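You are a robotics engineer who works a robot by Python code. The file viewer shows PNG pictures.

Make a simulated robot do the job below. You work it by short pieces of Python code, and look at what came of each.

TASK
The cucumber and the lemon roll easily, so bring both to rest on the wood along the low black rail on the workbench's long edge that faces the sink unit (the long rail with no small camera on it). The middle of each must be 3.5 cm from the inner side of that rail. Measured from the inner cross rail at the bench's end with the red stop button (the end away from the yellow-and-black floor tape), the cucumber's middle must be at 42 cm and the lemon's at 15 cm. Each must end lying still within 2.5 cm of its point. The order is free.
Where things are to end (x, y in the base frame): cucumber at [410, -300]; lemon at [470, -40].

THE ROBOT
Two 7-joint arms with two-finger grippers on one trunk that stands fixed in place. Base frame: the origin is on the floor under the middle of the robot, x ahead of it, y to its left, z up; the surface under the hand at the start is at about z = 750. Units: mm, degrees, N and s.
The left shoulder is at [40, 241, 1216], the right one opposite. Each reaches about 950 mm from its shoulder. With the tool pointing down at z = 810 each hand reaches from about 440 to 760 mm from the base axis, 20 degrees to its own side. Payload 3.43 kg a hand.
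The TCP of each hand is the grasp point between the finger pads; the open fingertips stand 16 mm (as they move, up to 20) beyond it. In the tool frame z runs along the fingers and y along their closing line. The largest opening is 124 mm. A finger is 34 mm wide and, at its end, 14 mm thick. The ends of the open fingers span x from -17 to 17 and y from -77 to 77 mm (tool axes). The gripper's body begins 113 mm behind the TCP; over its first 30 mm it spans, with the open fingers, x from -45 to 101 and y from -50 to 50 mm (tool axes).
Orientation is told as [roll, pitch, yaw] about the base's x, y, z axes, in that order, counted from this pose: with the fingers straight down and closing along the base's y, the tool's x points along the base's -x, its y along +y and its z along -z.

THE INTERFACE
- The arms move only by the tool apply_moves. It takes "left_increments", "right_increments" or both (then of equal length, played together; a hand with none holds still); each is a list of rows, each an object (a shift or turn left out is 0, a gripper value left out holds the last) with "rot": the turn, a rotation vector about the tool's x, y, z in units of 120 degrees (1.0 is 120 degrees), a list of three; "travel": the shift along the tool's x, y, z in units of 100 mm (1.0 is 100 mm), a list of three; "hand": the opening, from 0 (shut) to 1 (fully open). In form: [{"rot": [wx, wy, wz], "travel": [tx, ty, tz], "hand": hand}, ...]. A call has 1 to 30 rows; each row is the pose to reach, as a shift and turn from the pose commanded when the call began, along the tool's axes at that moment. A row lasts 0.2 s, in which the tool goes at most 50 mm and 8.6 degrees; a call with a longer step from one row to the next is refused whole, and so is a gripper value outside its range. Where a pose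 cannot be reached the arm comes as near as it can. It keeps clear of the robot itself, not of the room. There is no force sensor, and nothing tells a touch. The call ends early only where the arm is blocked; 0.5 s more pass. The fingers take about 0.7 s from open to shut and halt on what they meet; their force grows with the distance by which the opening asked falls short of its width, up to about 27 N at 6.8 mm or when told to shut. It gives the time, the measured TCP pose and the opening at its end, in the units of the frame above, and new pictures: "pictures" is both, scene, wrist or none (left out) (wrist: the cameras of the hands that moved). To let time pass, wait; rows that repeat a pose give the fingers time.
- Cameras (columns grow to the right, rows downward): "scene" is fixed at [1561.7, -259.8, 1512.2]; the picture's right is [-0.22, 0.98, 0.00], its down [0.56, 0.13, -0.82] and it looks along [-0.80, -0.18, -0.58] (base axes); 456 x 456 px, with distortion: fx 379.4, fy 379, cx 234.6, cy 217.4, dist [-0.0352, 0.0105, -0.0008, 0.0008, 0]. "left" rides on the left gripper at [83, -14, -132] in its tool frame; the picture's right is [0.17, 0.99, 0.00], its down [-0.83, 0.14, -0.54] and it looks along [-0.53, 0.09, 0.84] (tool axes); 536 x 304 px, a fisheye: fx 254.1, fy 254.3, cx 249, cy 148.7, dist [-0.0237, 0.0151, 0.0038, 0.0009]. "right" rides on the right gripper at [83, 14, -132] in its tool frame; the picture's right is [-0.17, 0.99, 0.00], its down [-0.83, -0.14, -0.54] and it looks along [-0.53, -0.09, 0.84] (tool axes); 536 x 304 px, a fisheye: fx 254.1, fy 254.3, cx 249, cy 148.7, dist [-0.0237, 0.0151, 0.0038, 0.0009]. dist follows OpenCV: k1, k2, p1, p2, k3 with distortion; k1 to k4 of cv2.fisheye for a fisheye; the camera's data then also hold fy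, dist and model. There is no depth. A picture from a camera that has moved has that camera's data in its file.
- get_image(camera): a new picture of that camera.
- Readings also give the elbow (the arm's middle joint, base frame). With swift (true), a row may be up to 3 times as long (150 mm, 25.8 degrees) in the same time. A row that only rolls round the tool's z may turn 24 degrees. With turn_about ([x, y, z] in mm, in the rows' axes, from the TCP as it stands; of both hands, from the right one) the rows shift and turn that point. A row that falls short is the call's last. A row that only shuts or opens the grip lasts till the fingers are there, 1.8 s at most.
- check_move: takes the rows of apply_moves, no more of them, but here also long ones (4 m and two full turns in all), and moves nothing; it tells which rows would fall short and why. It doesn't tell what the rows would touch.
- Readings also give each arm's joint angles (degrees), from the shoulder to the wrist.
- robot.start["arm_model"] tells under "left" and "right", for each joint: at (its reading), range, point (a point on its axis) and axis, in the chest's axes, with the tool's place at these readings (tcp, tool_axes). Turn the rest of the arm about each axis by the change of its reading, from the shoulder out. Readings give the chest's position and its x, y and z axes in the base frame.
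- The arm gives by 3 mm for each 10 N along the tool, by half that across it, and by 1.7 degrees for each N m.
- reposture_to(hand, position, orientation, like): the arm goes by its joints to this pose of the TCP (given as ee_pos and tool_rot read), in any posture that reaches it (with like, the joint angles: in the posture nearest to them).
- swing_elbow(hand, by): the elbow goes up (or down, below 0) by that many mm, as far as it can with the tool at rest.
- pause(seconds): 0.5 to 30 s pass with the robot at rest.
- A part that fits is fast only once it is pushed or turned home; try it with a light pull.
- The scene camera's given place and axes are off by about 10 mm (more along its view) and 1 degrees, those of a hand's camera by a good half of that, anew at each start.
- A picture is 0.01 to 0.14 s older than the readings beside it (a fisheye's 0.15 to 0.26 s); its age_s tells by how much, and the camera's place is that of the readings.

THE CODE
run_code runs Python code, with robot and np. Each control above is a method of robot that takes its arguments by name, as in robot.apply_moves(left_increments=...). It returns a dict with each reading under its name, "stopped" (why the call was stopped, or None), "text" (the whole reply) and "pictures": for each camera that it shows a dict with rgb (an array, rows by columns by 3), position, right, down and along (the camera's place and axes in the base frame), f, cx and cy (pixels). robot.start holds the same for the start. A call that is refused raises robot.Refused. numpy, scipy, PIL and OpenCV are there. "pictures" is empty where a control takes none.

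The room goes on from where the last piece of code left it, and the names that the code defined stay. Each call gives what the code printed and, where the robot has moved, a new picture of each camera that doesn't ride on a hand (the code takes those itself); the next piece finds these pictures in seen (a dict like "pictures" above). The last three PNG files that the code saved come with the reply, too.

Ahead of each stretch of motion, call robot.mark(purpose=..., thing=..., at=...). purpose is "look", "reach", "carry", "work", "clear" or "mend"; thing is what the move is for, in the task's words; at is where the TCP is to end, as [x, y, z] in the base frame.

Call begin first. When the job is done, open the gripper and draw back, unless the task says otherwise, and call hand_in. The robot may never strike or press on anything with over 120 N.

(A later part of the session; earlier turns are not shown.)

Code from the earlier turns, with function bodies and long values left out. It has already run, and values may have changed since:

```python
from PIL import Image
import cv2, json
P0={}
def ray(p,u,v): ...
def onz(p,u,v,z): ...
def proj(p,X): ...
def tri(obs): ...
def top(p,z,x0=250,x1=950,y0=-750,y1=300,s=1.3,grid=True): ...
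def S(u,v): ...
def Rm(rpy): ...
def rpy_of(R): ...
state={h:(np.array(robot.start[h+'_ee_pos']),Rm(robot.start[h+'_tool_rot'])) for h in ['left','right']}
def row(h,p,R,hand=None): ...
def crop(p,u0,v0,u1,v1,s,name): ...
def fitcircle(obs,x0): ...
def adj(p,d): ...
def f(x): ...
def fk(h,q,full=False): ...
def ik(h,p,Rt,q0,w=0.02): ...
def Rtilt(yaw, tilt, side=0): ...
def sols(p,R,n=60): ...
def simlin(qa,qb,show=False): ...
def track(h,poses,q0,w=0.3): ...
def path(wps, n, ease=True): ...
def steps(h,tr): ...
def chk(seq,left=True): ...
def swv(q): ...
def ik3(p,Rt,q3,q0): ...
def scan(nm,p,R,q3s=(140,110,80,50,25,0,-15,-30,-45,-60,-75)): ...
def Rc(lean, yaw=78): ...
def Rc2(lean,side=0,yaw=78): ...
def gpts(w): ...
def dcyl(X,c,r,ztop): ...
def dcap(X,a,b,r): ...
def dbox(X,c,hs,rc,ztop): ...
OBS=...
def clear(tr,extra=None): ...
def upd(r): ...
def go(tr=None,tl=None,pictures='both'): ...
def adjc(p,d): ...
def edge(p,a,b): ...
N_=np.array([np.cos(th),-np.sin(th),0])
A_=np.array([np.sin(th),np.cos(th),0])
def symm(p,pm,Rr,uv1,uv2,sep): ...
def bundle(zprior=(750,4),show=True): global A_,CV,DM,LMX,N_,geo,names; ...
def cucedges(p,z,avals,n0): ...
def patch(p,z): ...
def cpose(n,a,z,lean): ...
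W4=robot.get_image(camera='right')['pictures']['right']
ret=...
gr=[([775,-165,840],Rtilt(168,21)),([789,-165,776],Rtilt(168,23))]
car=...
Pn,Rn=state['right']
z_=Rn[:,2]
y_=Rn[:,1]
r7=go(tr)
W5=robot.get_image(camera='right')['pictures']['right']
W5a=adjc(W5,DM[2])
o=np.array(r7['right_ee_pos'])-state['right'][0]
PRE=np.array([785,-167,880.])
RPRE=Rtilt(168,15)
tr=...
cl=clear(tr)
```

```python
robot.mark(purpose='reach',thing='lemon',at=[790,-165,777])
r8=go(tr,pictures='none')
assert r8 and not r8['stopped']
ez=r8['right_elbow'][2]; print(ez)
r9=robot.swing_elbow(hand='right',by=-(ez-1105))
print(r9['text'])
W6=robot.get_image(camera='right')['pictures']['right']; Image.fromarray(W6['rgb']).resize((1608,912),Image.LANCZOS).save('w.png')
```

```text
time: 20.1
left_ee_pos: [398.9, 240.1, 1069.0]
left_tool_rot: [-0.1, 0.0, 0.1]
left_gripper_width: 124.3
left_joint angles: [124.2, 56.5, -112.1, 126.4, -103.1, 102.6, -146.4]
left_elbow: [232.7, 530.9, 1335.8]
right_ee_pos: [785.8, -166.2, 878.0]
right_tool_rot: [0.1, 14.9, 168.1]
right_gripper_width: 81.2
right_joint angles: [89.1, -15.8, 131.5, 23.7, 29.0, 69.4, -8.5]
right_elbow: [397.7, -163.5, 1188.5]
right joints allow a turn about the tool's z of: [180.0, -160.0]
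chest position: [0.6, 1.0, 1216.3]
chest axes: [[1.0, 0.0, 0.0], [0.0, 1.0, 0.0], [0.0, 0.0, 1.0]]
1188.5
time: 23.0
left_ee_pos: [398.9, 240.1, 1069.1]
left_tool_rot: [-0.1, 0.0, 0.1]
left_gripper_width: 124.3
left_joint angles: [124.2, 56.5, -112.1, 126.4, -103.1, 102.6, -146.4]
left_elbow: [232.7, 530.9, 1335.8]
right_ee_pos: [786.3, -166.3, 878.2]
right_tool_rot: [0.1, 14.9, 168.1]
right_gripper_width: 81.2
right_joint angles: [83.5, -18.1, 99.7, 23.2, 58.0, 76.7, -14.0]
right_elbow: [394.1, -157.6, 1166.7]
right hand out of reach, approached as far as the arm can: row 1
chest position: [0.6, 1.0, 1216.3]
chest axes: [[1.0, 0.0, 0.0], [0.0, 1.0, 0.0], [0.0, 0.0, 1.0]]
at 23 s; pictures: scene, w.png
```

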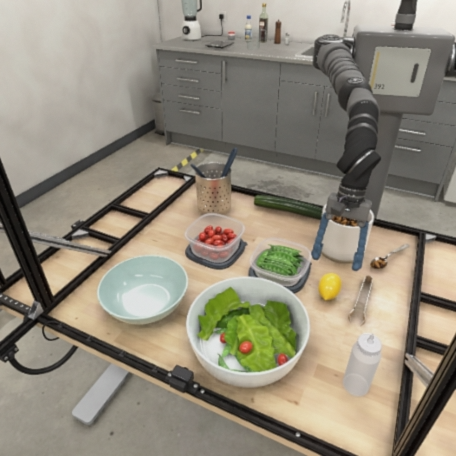

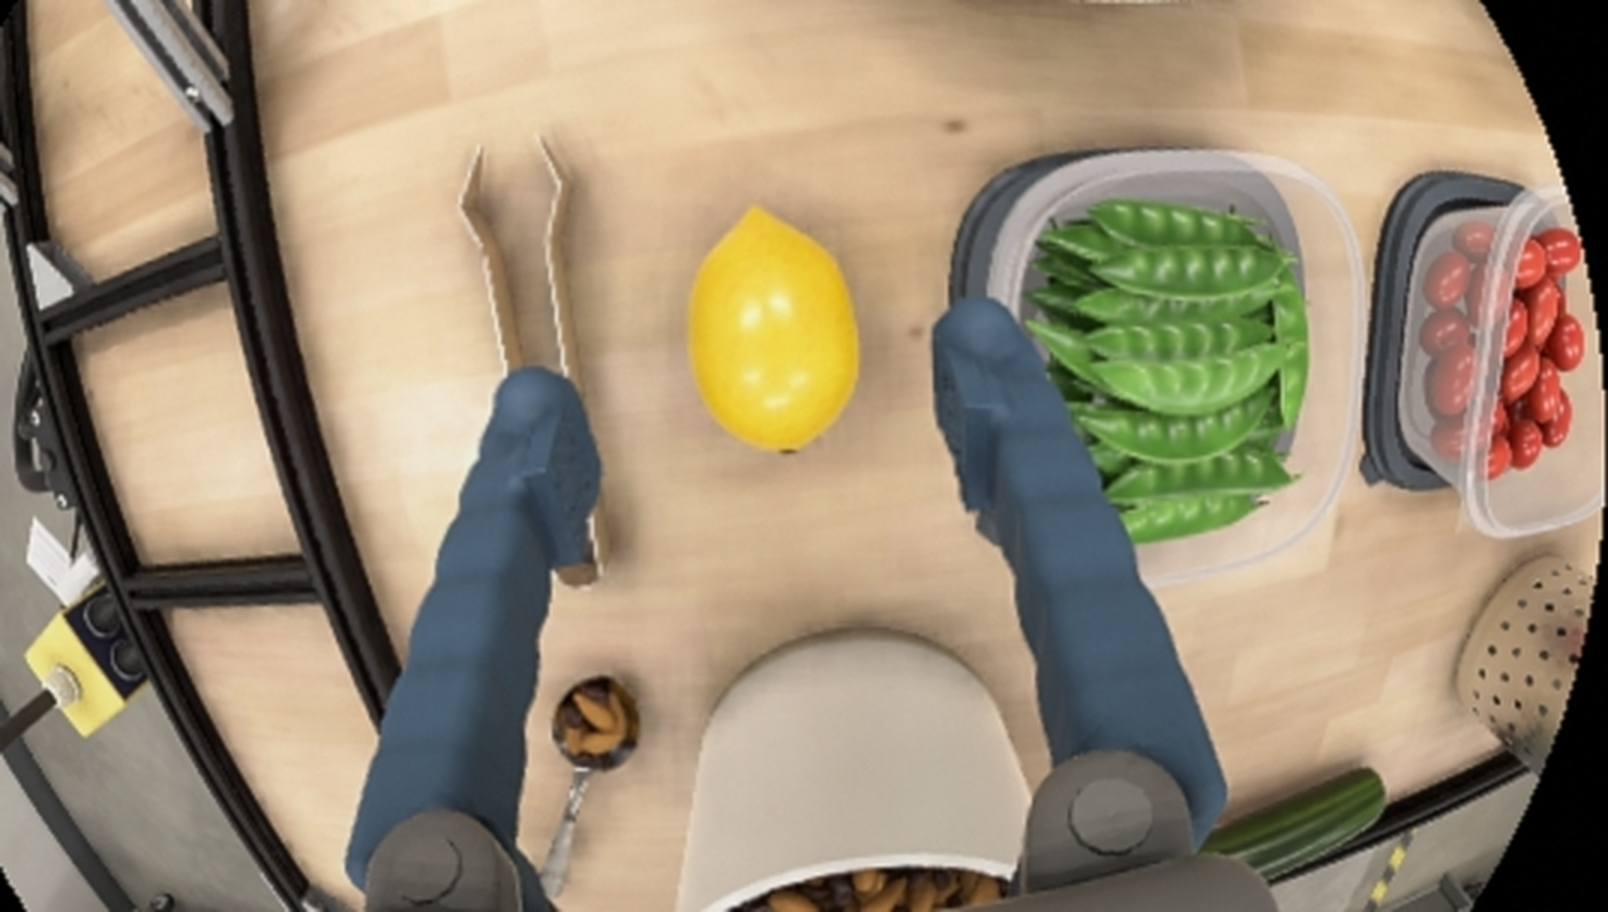

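```python
W6a=adjc(W6,DM[2])
print('lemon',tri([(CV['scene'],329.8,285.5),(CV['left'],223,218.9),(CV['right'],445.4,185.4),(W5a,*S(231,792)),(W6a,*S(773,335))]))
print('stem',tri([(CV['right'],453,175.1),(CV['W1'],*S(596,799)),(W5a,*S(283,795)),(W6a,*S(789,451))]))
print('tip',tri([(CV['scene'],325.2,299.5),(W6a,*S(757,207))]))
Image.fromarray(top(W6a,775,x0=680,x1=900,y0=-300,y1=-40,s=4)).save('t1.png')
Image.fromarray(top(W6a,805,x0=680,x1=900,y0=-300,y1=-40,s=4)).save('t2.png')
qn=np.array(r9['right_joint angles'])
print(chk(gr+car,False))
for E,tE in [([787,-166,865],16.5),([788,-166,850],18)]:
    for q3 in [10,-5,-12]:
        qE,e=ik3(np.array(E,float),Rtilt(168,tE),q3,np.array([66,-8,0,25,140,90,-10.]))
        print(E,tE,qE.round(),round(e,1),simlin(qn,qE))
simlin(qn,qE,True)
```

```text
lemon (array([ 789.61764947, -166.37027613,  774.52601655]), [1.1, 1.3, 1.7, 1.4, 3.1])
stem (array([ 749.8170246 , -159.45438237,  780.95448872]), [0.2, 1.1, 1.6, 1.7])
tip (array([ 833.40592792, -177.40329212,  763.21694105]), [2.4, 2.4])
every row is in reach
[787, -166, 865] 16.5 [ 67. -10.  10.  27. 134.  94. -12.] 0.0 (52, 865)
[787, -166, 865] 16.5 [ 67.  -6.  -5.  27. 148.  95.  -8.] 0.0 (71, 865)
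[787, -166, 865] 16.5 [ 67.  -5. -12.  27. 155.  95.  -6.] 0.0 (81, 865)
[788, -166, 850] 18 [ 65. -10.  10.  29. 135.  91. -11.] 0.0 (55, 850)
[788, -166, 850] 18 [ 65.  -6.  -5.  29. 148.  92.  -7.] 0.0 (73, 850)
[788, -166, 850] 18 [ 65.  -5. -12.  29. 155.  92.  -5.] 0.0 (82, 850)
0.0 [ 786. -166.  879.] [ 0.25 -0.05 -0.97] [ 395. -156. 1171.] [ 725. -153. 1116.]
0.1 [ 794. -193.  884.] [ 0.27 -0.07 -0.96] [ 397. -165. 1165.] [ 727. -174. 1119.]
0.2 [ 801. -213.  891.] [ 0.29 -0.09 -0.95] [ 397. -172. 1159.] [ 729. -191. 1124.]
0.3 [ 808. -228.  898.] [ 0.32 -0.11 -0.94] [ 397. -179. 1153.] [ 730. -202. 1129.]
0.4 [ 813. -235.  904.] [ 0.34 -0.11 -0.93] [ 397. -184. 1147.] [ 730. -208. 1133.]
0.5 [ 818. -236.  908.] [ 0.36 -0.12 -0.93] [ 396. -189. 1140.] [ 730. -208. 1135.]
0.6 [ 820. -231.  908.] [ 0.37 -0.11 -0.92] [ 395. -193. 1132.] [ 729. -203. 1134.]
0.7 [ 820. -220.  903.] [ 0.38 -0.1  -0.92] [ 393. -196. 1123.] [ 727. -194. 1129.]
0.8 [ 815. -204.  893.] [ 0.37 -0.09 -0.93] [ 391. -199. 1113.] [ 725. -182. 1119.]
0.9 [ 804. -186.  875.] [ 0.34 -0.08 -0.94] [ 388. -201. 1102.] [ 720. -167. 1104.]
1.0 [ 788. -166.  850.] [ 0.3  -0.06 -0.95] [ 384. -204. 1091.] [ 714. -150. 1083.]
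at 23 s; pictures: scene, t1.png, t2.png
```

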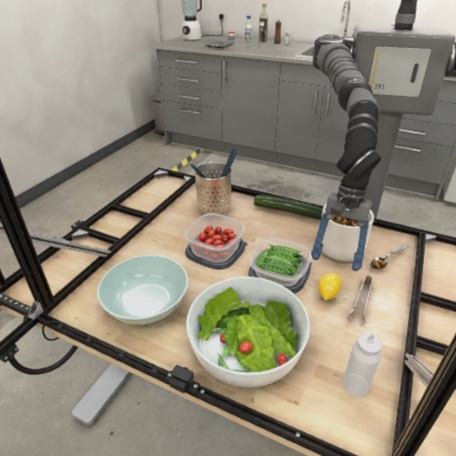

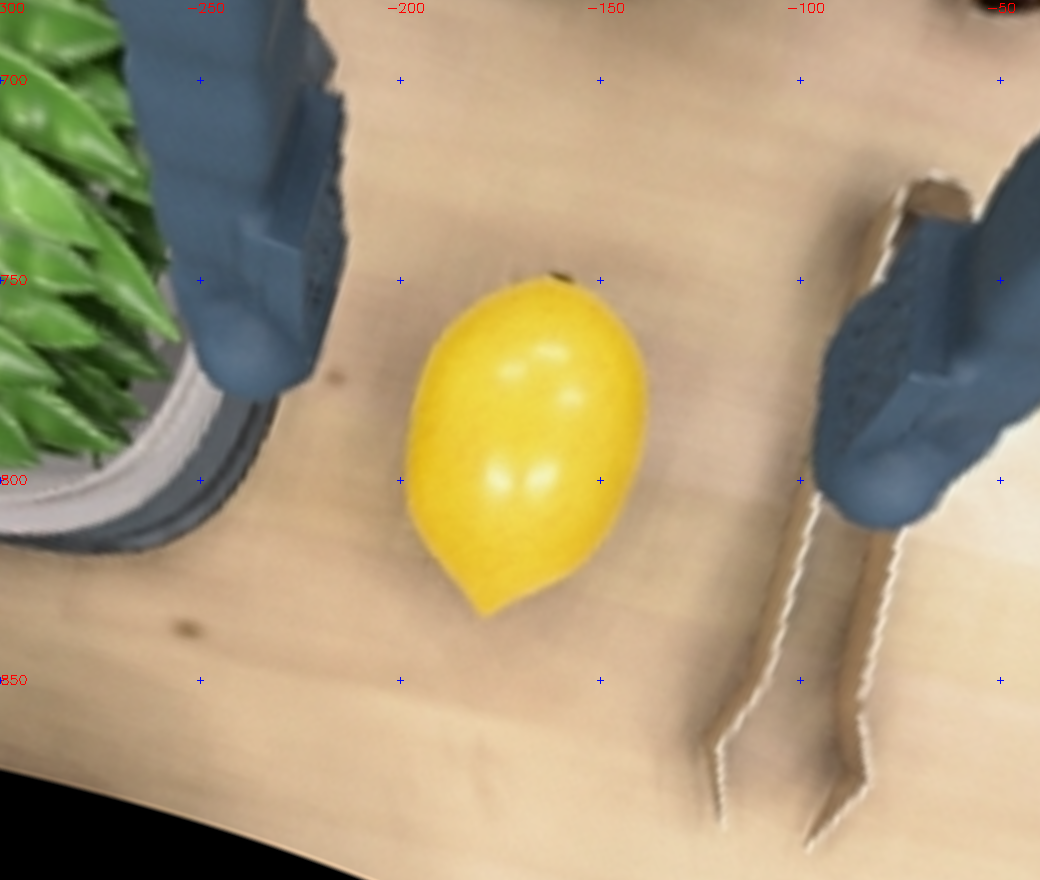

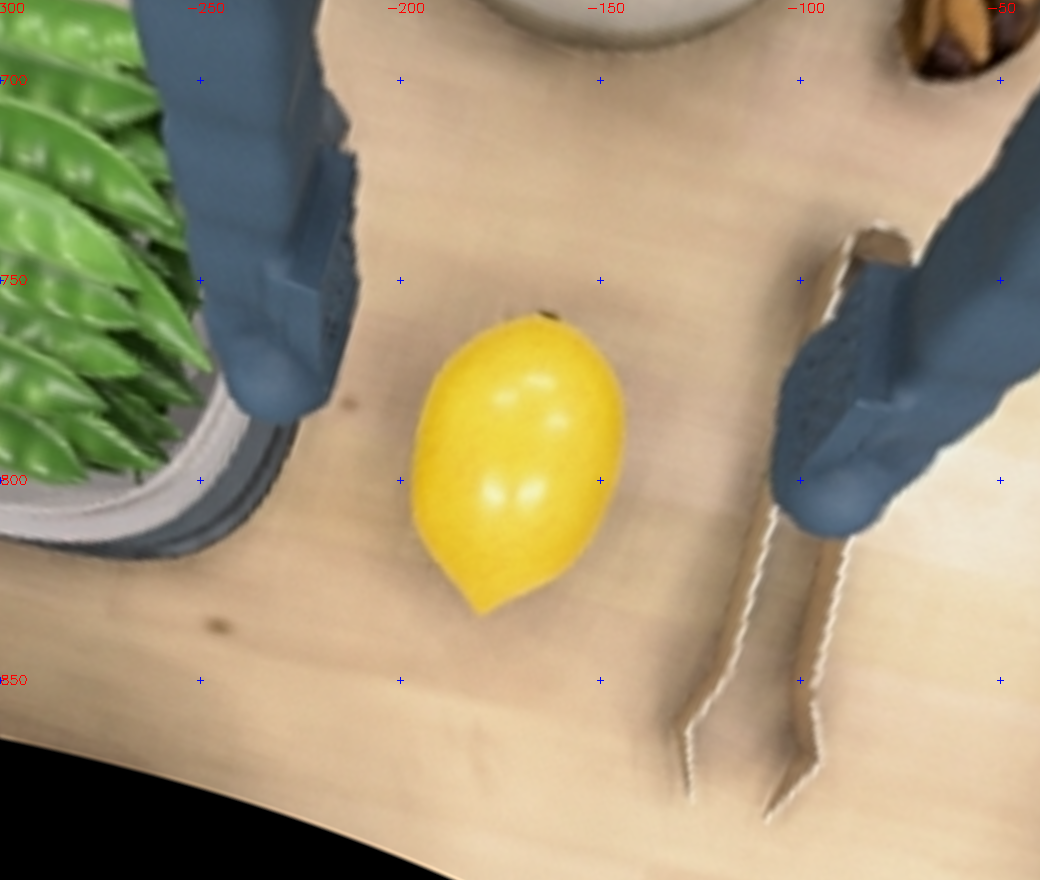

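```python
o=np.array(r9['right_ee_pos'])-state['right'][0]; print(o)
RL=Rtilt(167.5,23); GL=np.array([788.5,-167.7,775.5])
o=np.array([0.8,0.7,-1.2])
trg=path([(*state['right'],0.66),(np.array([787,-167.5,825])-o,Rtilt(167.5,20),0.64),(GL-o,RL,0.64)],7)
OBS['pea']=lambda X:dbox(X,(731,-308),77,38,805)
print(steps('right',trg),clear([(p+o,R,h) for p,R,h in trg]))
TL=N_*471+A_*68.5+[0,0,775.5]; print(TL)
def carry(yaw,n=20,end=20):
    return path([(GL-o,RL,0),(np.array([772,-163,855.]),Rtilt(168,23),0),(np.array([715,-143,930.]),Rtilt(171,28),0),(np.array([600,-92,940.]),Rtilt(yaw-5,33),0),(np.array([500,-48,905.]),Rtilt(yaw,30),0),(TL+[1,0,65]-o,Rtilt(yaw,25),0),(TL+[0,0,end]-o,Rtilt(yaw,23),0)],n)
lem_t=np.array([[40*np.cos(a)*np.cos(b),29*np.sin(a)*np.cos(b),29*np.sin(b)] for a in np.linspace(0,6.28,12) for b in (-1.57,-0.9,-0.4,0)])@RL
for yaw in [175,185,195]:
    c=carry(yaw)
    print(yaw,clear([(p,R,0.47) for p,R,h in c[2:]],lem_t),robot.check_move(right_increments=[row('right',*x) for x in trg+c+[(TL-o,Rtilt(yaw,23),0),(TL+[-20,0,60],Rtilt(yaw,25),0.6),(TL+[-35,0,120],Rtilt(yaw,30),0.6)]])['text'])
```

```text
[ 1.3  0.7 -1.8]
(np.float64(21.1), np.float64(2.0)) {'pot': 35, 'holder': 388, 'hA': 417, 'hB': 441, 'tom': 224, 'pea': 14, 'bowl': 83}
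[474.50076461 -37.17895084 775.5       ]
175 {'pot': 15, 'holder': 389, 'hA': 388, 'hB': 443, 'tom': 233, 'pea': 29, 'bowl': 95} every row is in reach
185 {'pot': 12, 'holder': 387, 'hA': 378, 'hB': 443, 'tom': 233, 'pea': 29, 'bowl': 95} every row is in reach
195 {'pot': 9, 'holder': 379, 'hA': 363, 'hB': 443, 'tom': 233, 'pea': 29, 'bowl': 95} every row is in reach
at 23 s; pictures: scene
```

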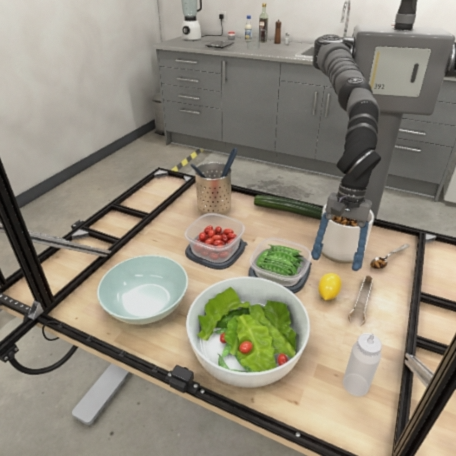

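```python
robot.mark(purpose='reach',thing='lemon',at=GL.round().tolist())
r10=go(trg)
p=r10['pictures']['right']; Image.fromarray(p['rgb']).resize((1608,912),Image.LANCZOS).save('w.png')
crop(r10['pictures']['scene'],260,170,420,330,6,'c1.png')
```

```text
time: 24.9
left_ee_pos: [398.8, 240.2, 1069.0]
left_tool_rot: [-0.2, 0.0, 0.1]
left_gripper_width: 124.3
left_joint angles: [124.2, 56.5, -112.1, 126.4, -103.1, 102.6, -146.4]
left_elbow: [232.7, 530.9, 1335.8]
right_ee_pos: [786.6, -168.8, 774.1]
right_tool_rot: [0.1, 23.1, 167.6]
right_gripper_width: 79.3
right_joint angles: [73.8, -20.0, 99.2, 26.0, 65.3, 54.8, -6.3]
right_elbow: [378.6, -143.1, 1114.7]
right joints allow a turn about the tool's z of: [180.0, -170.0]
chest position: [0.5, 1.1, 1216.3]
chest axes: [[1.0, 0.0, 0.0001], [0.0, 1.0, -0.0001], [-0.0001, 0.0001, 1.0]]
at 25 s; pictures: scene, w.png, c1.png
```

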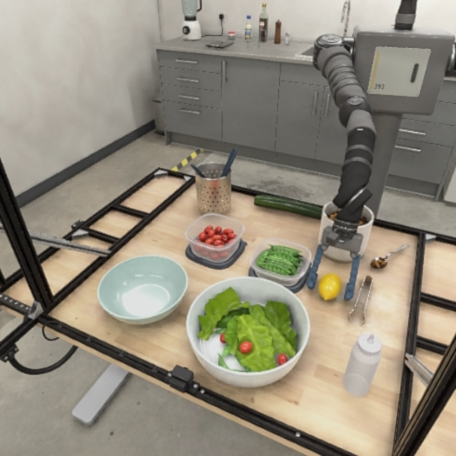

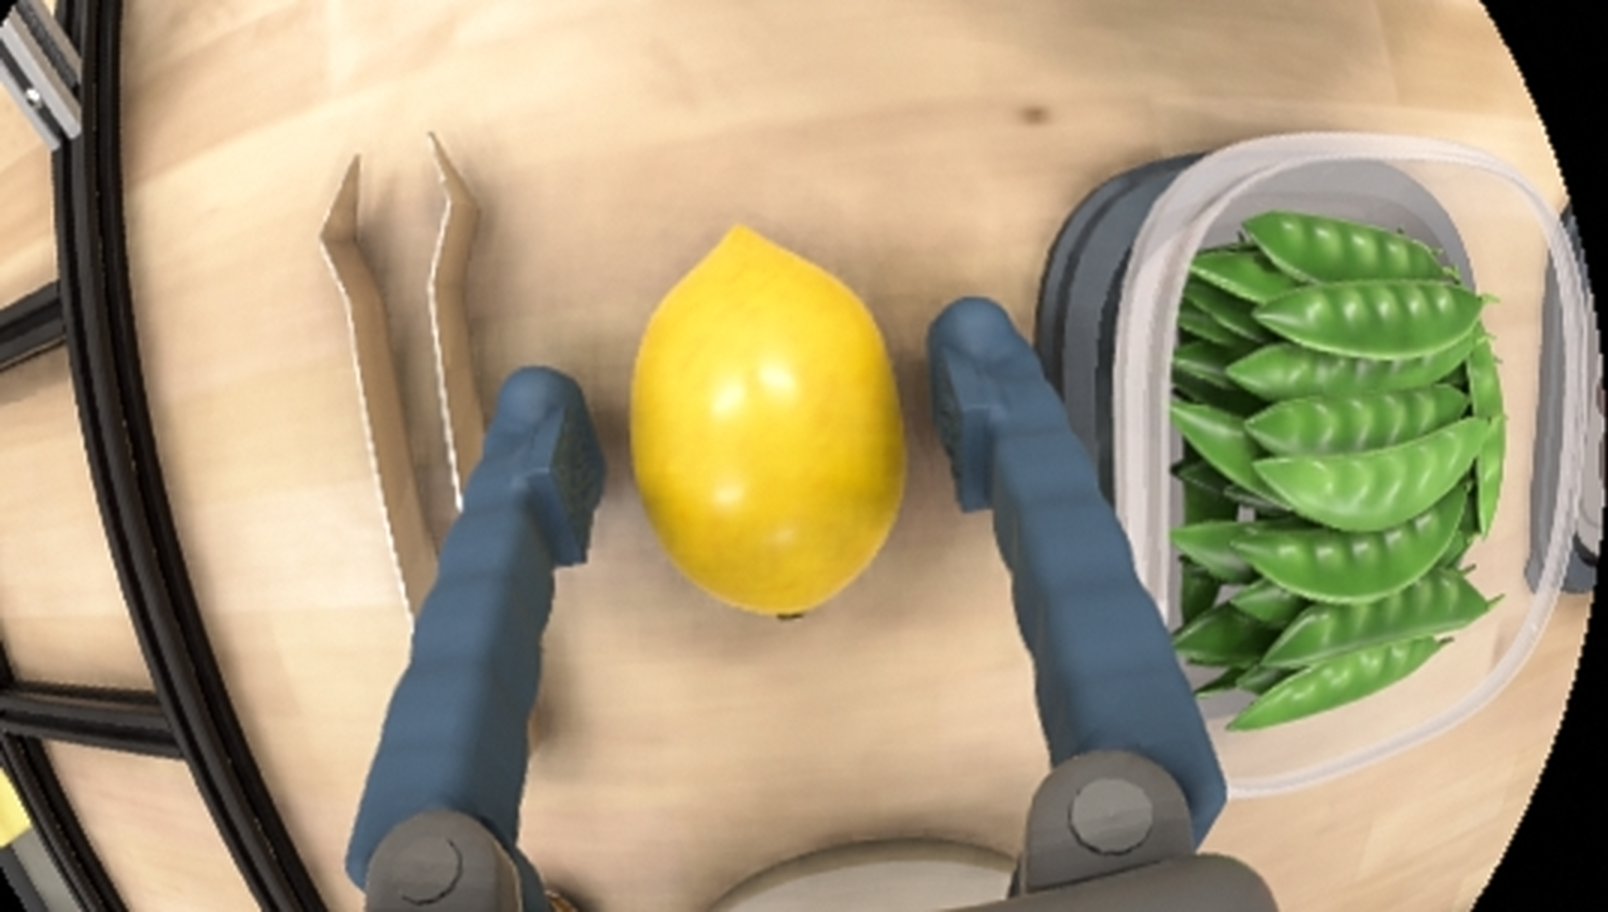

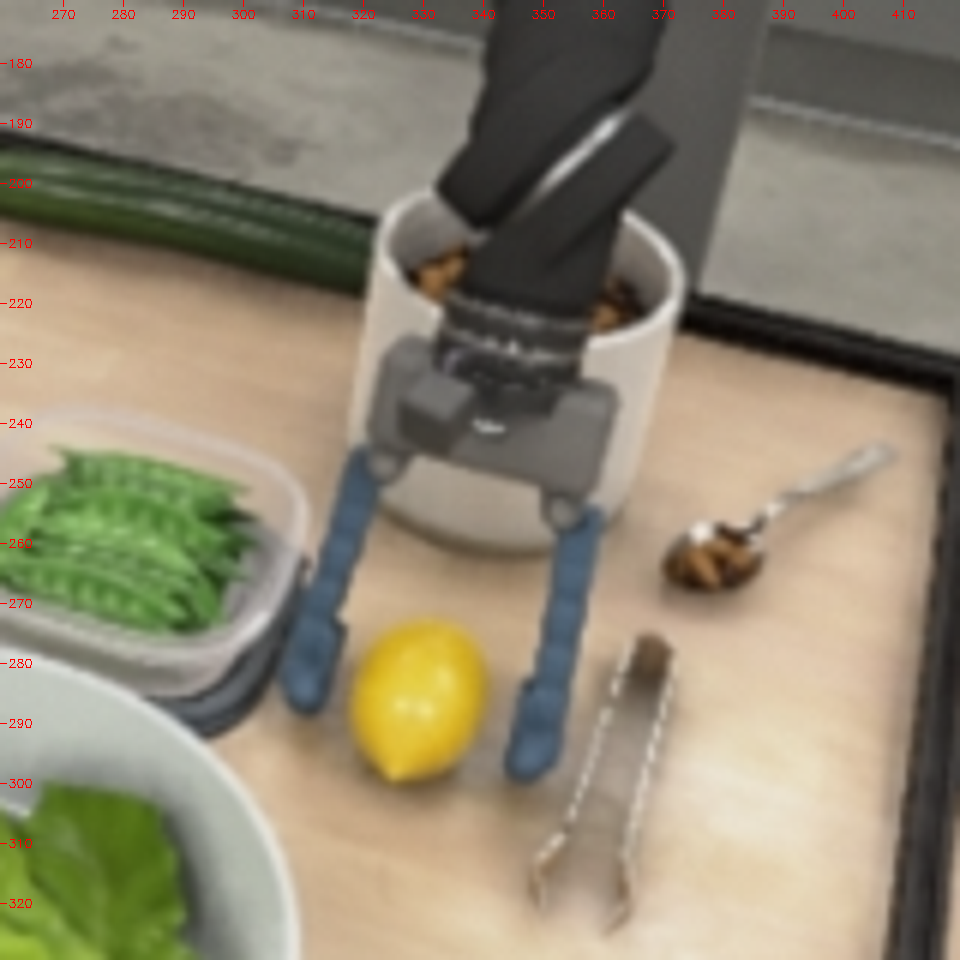

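```python
pc=state['right'][0]+np.array([1.2,0.3,0.5])
r11=go([(pc,RL,0.52),(pc,RL,0.0)])
W7=robot.get_image(camera='right')['pictures']['right']; Image.fromarray(W7['rgb']).resize((1608,912),Image.LANCZOS).save('w.png')
Gm=np.array(r11['right_ee_pos']); o=Gm-state['right'][0]; print(o)
yaw=182
def carry(yaw,n=21,end=22):
    return path([(*state['right'],0),(np.array([775,-164,860.]),Rtilt(168,23),0),(np.array([718,-143,938.]),Rtilt(171,28),0),(np.array([600,-88,950.]),Rtilt(yaw-4,33),0),(np.array([500,-42,915.]),Rtilt(yaw,30),0),(TL+[1,1,70]-o,Rtilt(yaw,25),0),(TL+[0,0,end]-o,Rtilt(yaw,23),0)],n)
c=carry(yaw)
for p,R,h in c: print(p.round(),clear([(p,R,0.47)])['pot'],round(OBS['pot'](lem_t@R.T+p).min()))
print(clear([(TL,Rtilt(yaw,23),0.6)]),steps('right',c))
print(robot.check_move(right_increments=[row('right',*x) for x in c+[(TL-o,Rtilt(yaw,23),0),(TL+[-20,0,60],Rtilt(yaw,25),0.6),(TL+[-35,0,120],Rtilt(yaw,30),0.6)]])['text'])
```

```text
time: 26.2
left_ee_pos: [398.9, 240.1, 1069.0]
left_tool_rot: [-0.1, 0.0, 0.1]
left_gripper_width: 124.3
left_joint angles: [124.2, 56.5, -112.1, 126.4, -103.1, 102.6, -146.4]
left_elbow: [232.7, 530.9, 1335.8]
right_ee_pos: [788.4, -167.7, 775.0]
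right_tool_rot: [0.1, 23.1, 167.6]
right_gripper_width: 49.2
right_joint angles: [73.7, -19.4, 98.9, 24.7, 65.0, 55.1, -5.5]
right_elbow: [378.8, -151.6, 1109.9]
right joints allow a turn about the tool's z of: [180.0, -170.0]
chest position: [0.6, 1.0, 1216.3]
chest axes: [[1.0, 0.0, 0.0], [0.0, 1.0, 0.0], [0.0, 0.0, 1.0]]
[-0.5  0.4 -2.2]
[ 789. -168.  784.] 38 93
[ 787. -168.  802.] 44 91
[ 783. -166.  830.] 53 86
[ 776. -164.  858.] 70 79
[ 765. -161.  886.] 83 68
[ 747. -154.  914.] 78 56
[ 727. -146.  934.] 68 50
[ 705. -138.  941.] 53 41
[ 679. -126.  945.] 41 37
[ 651. -112.  948.] 42 37
[622. -99. 950.] 43 39
[595. -86. 950.] 44 39
[567. -72. 946.] 40 35
[538. -58. 937.] 31 29
[513. -46. 925.] 23 28
[496. -41. 910.] 22 30
[483. -38. 883.] 18 33
[476. -37. 852.] 25 39
[475. -37. 824.] 26 40
[475. -37. 806.] 26 40
[475. -38. 800.] 26 40
{'pot': 22, 'holder': 422, 'hA': 413, 'hB': 470, 'tom': 364, 'pea': 229, 'bowl': 394} (np.float64(33.8), np.float64(2.1))
every row is in reach
at 26 s; pictures: scene, w.png
```

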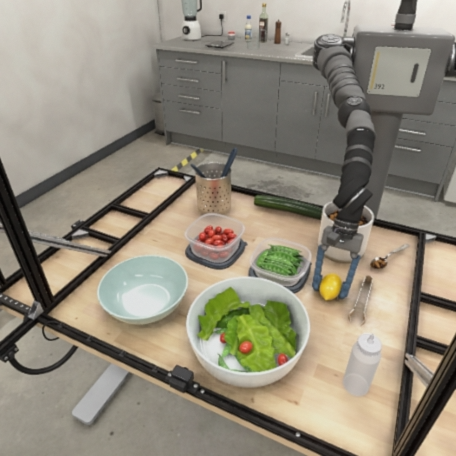

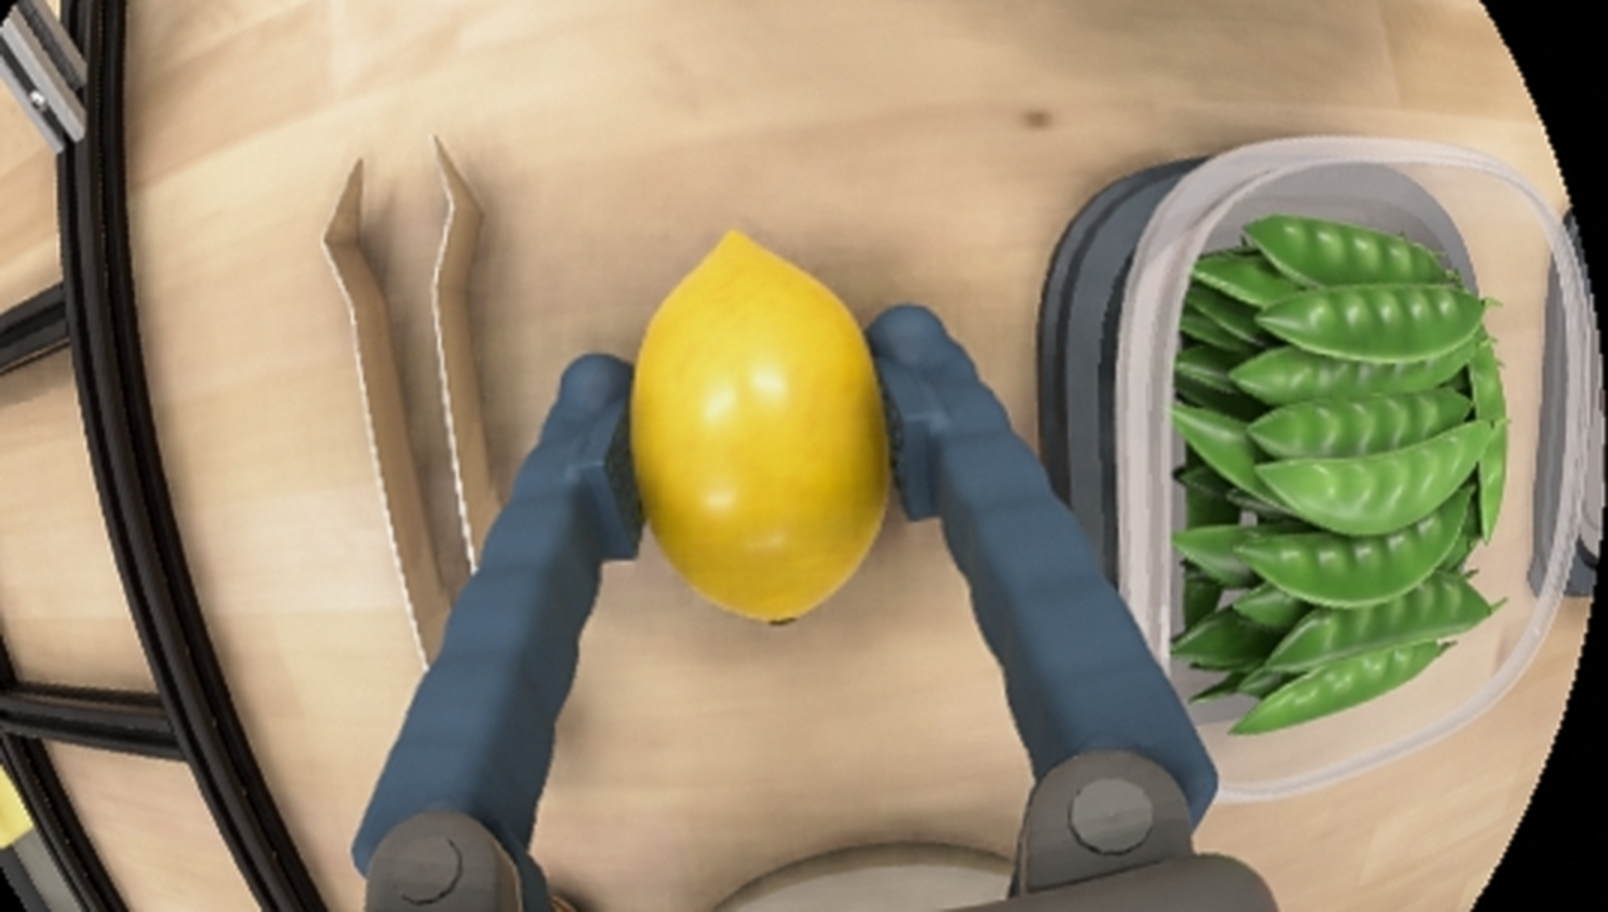

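```python
def avg(n=6):
    ims=[robot.get_image(camera='right')['pictures']['right'] for _ in range(n)]
    q=dict(ims[-1]); q['rgb']=np.mean([i['rgb'] for i in ims],0).astype(np.uint8); return q
W7=avg(4)
def enh(p):
    a=p['rgb'][65:215,195:315].astype(np.float32); a=cv2.resize(a,None,fx=6,fy=6,interpolation=cv2.INTER_CUBIC)
    g=a[...,0]+a[...,1]; h=cv2.GaussianBlur(g,(0,0),3)-cv2.GaussianBlur(g,(0,0),16)
    return np.clip(a,0,255).astype(np.uint8),np.clip(128+h*14,0,255).astype(np.uint8)
a1,h1=enh(r10['pictures']['right']);a2,h2=enh(W7)
Image.fromarray(np.hstack([a1,a2])).save('c1.png');Image.fromarray(np.hstack([h1,h2])).save('c2.png')
s1=r10['pictures']['scene']['rgb'][260:310,300:360]; s2=robot.get_image(camera='scene')['pictures']['scene']['rgb'][260:310,300:360]
Image.fromarray(cv2.resize(np.hstack([s1,s2]),None,fx=12,fy=12,interpolation=cv2.INTER_CUBIC)).save('c3.png')
```

```text
at 26 s; pictures: c1.png, c2.png, c3.png
```

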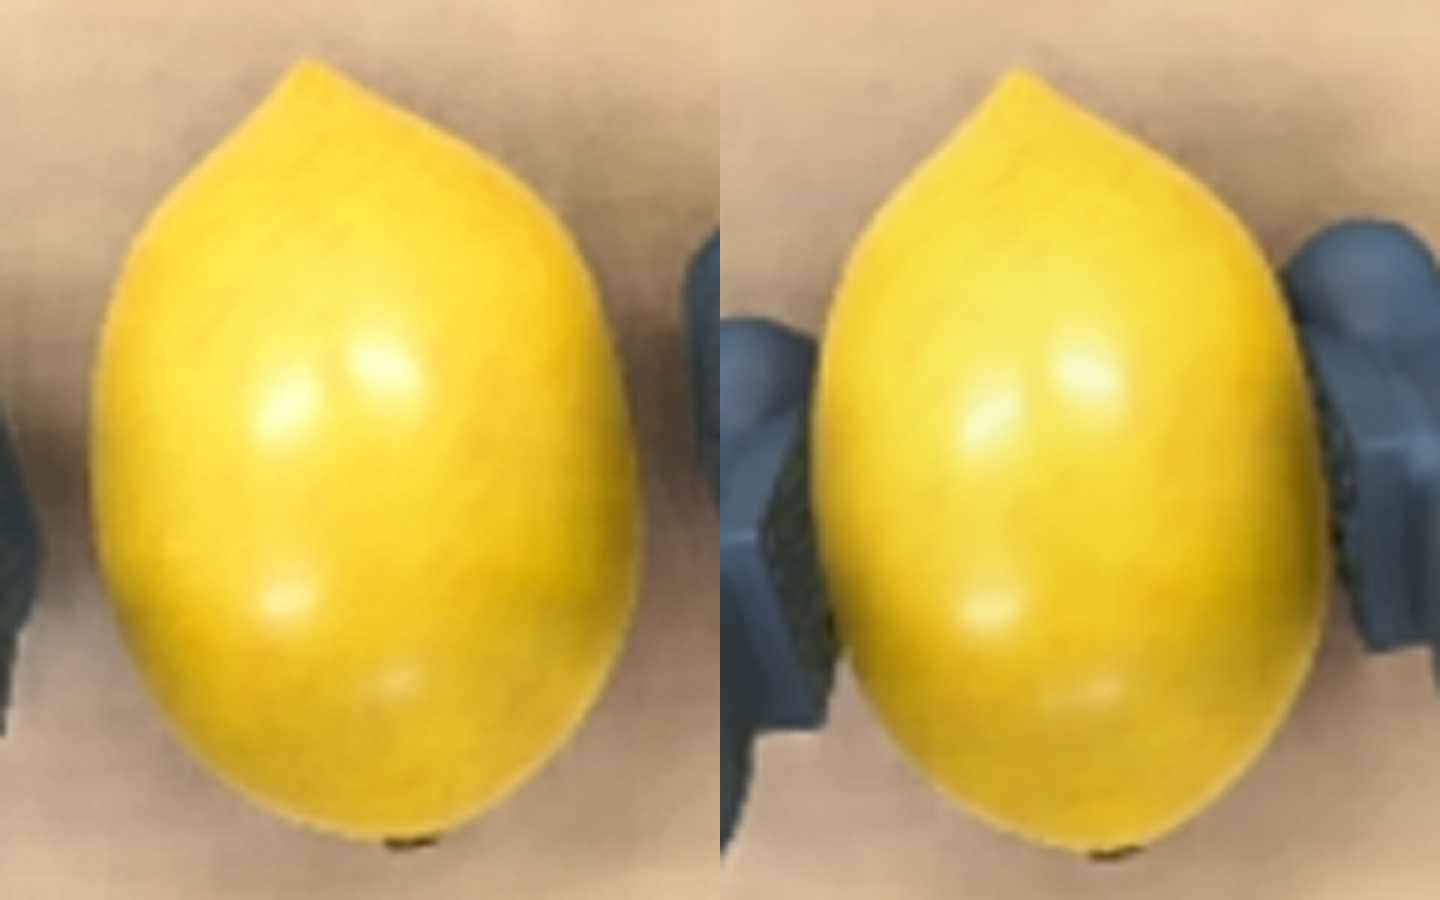

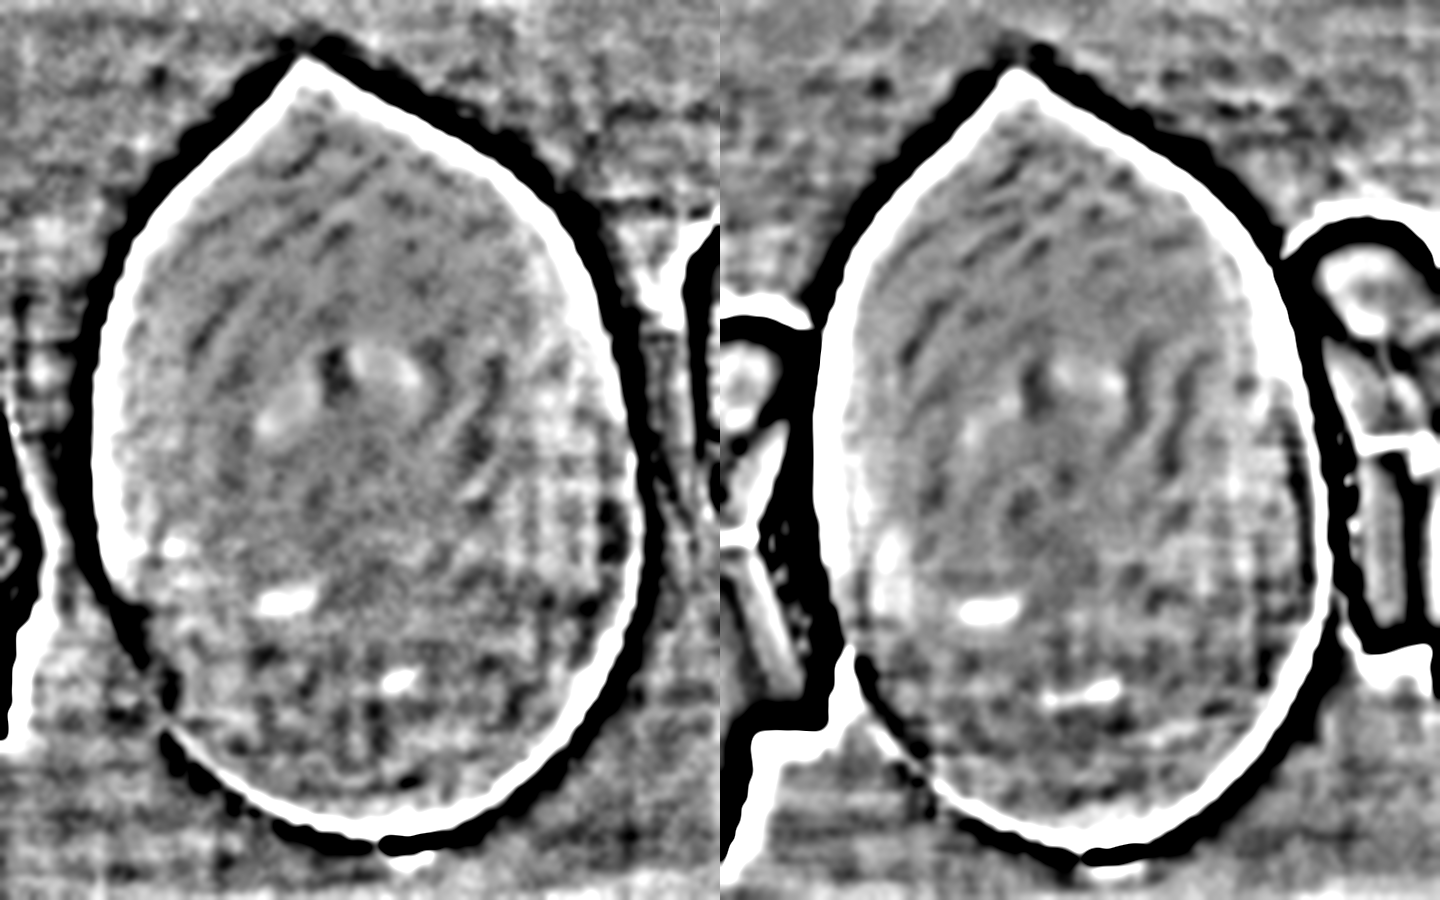

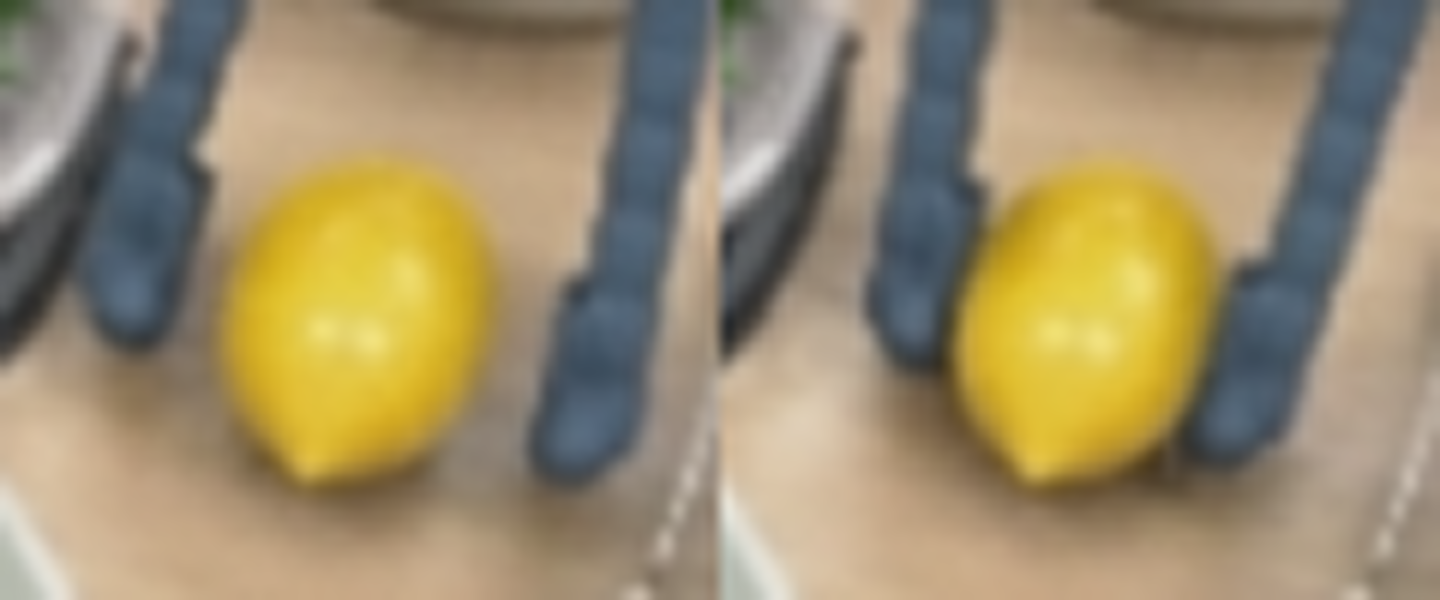

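```python
yaw=180
c=path([(*state['right'],0),(np.array([777,-164,860.]),Rtilt(168,23),0),(np.array([720,-143,940.]),Rtilt(171,28),0),(np.array([600,-84,952.]),Rtilt(yaw-3,33),0),(np.array([494,-34,918.]),Rtilt(yaw,30),0),(TL+[0,4,72]-o,Rtilt(yaw,25),0),(TL+[1,0,28]-o,Rtilt(yaw,23),0)],23)
print(min(clear([x])['pot'] for x in [(p,R,0.42) for p,R,h in c]),min(OBS['pot'](lem_t@R.T+p).min() for p,R,h in c),steps('right',c))
t=robot.check_move(right_increments=[row('right',*x) for x in c+[(TL-o,Rtilt(yaw,23),0),(TL+[-20,0,60],Rtilt(yaw,25),0.6),(TL+[-35,0,120],Rtilt(yaw,30),0.6)]])['text']; print(t)
assert 'every row' in t
robot.mark(purpose='carry',thing='lemon',at=TL.round().tolist())
r12=go(c)
W8=robot.get_image(camera='right')['pictures']['right']; Image.fromarray(W8['rgb']).resize((1608,912),Image.LANCZOS).save('w.png')
print('want',c[-1][0]+o)
```

```text
26 34.43163224746441 (np.float64(31.9), np.float64(1.9))
every row is in reach
time: 33.3
left_ee_pos: [398.8, 240.1, 1069.1]
left_tool_rot: [-0.1, 0.0, 0.1]
left_gripper_width: 124.3
left_joint angles: [124.2, 56.5, -112.1, 126.4, -103.1, 102.6, -146.4]
left_elbow: [232.7, 530.9, 1335.8]
right_ee_pos: [474.6, -37.4, 802.3]
right_tool_rot: [-0.1, 22.9, 180.0]
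right_gripper_width: 0.0
right_joint angles: [10.2, -5.9, -30.6, 113.2, 119.6, 132.2, -22.4]
right_elbow: [133.7, -186.1, 863.0]
right joints allow a turn about the tool's z of: [0.0, -200.0]
chest position: [0.6, 0.9, 1216.3]
chest axes: [[1.0, 0.0, 0.0], [0.0, 1.0, 0.0], [0.0, 0.0, 1.0]]
want [475.50076461 -37.17895084 803.5       ]
at 33 s; pictures: scene, w.png
```

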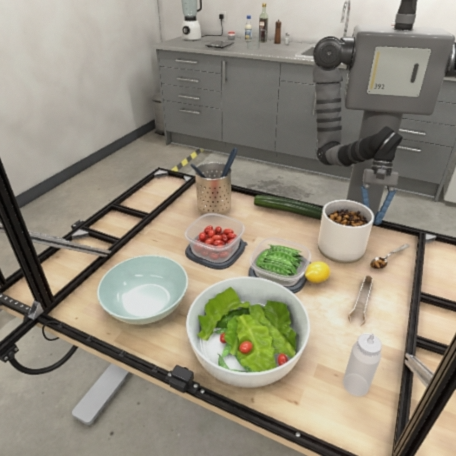

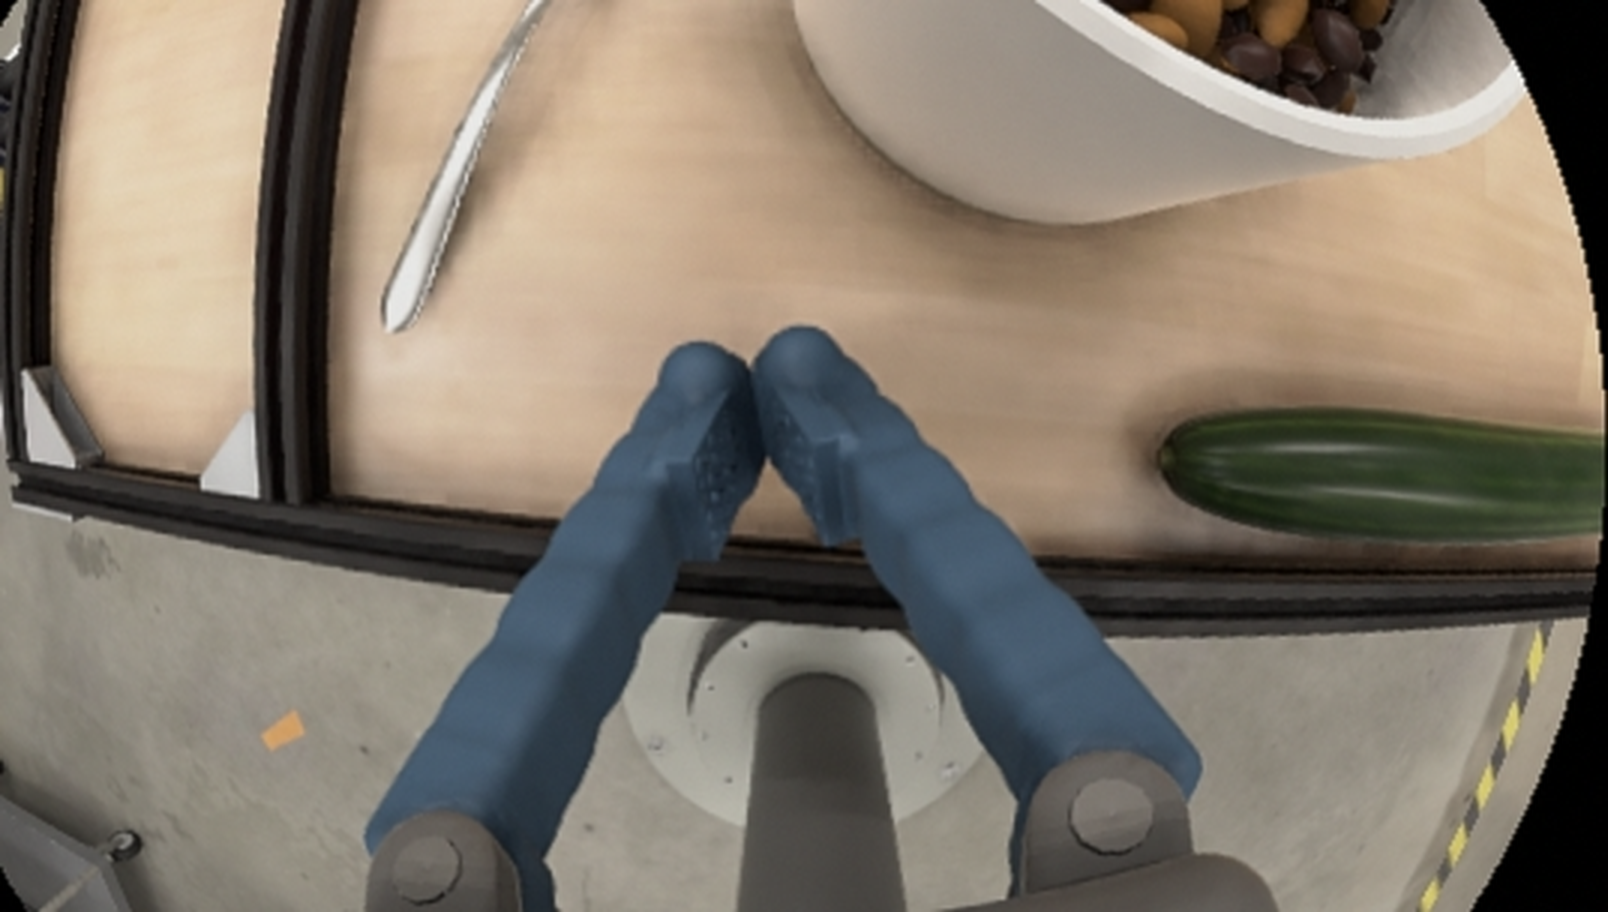

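```python
def avgc(c,n=4):
    ims=[robot.get_image(camera=c)['pictures'][c] for _ in range(n)]
    q=dict(ims[-1]); q['rgb']=np.mean([i['rgb'] for i in ims],0).astype(np.uint8); return q
S2=avgc('scene'); L2=avgc('left')
crop(S2,240,190,420,340,7,'c1.png')
Image.fromarray(L2['rgb']).resize((1608,912),Image.LANCZOS).save('w.png')
d=np.abs(S2['rgb'].astype(float)-P0['scene']['rgb']).mean(2)
Image.fromarray(np.clip(d*4,0,255).astype(np.uint8)).resize((912,912)).save('d.png')
```

```text
at 33 s; pictures: c1.png, w.png, d.png
```

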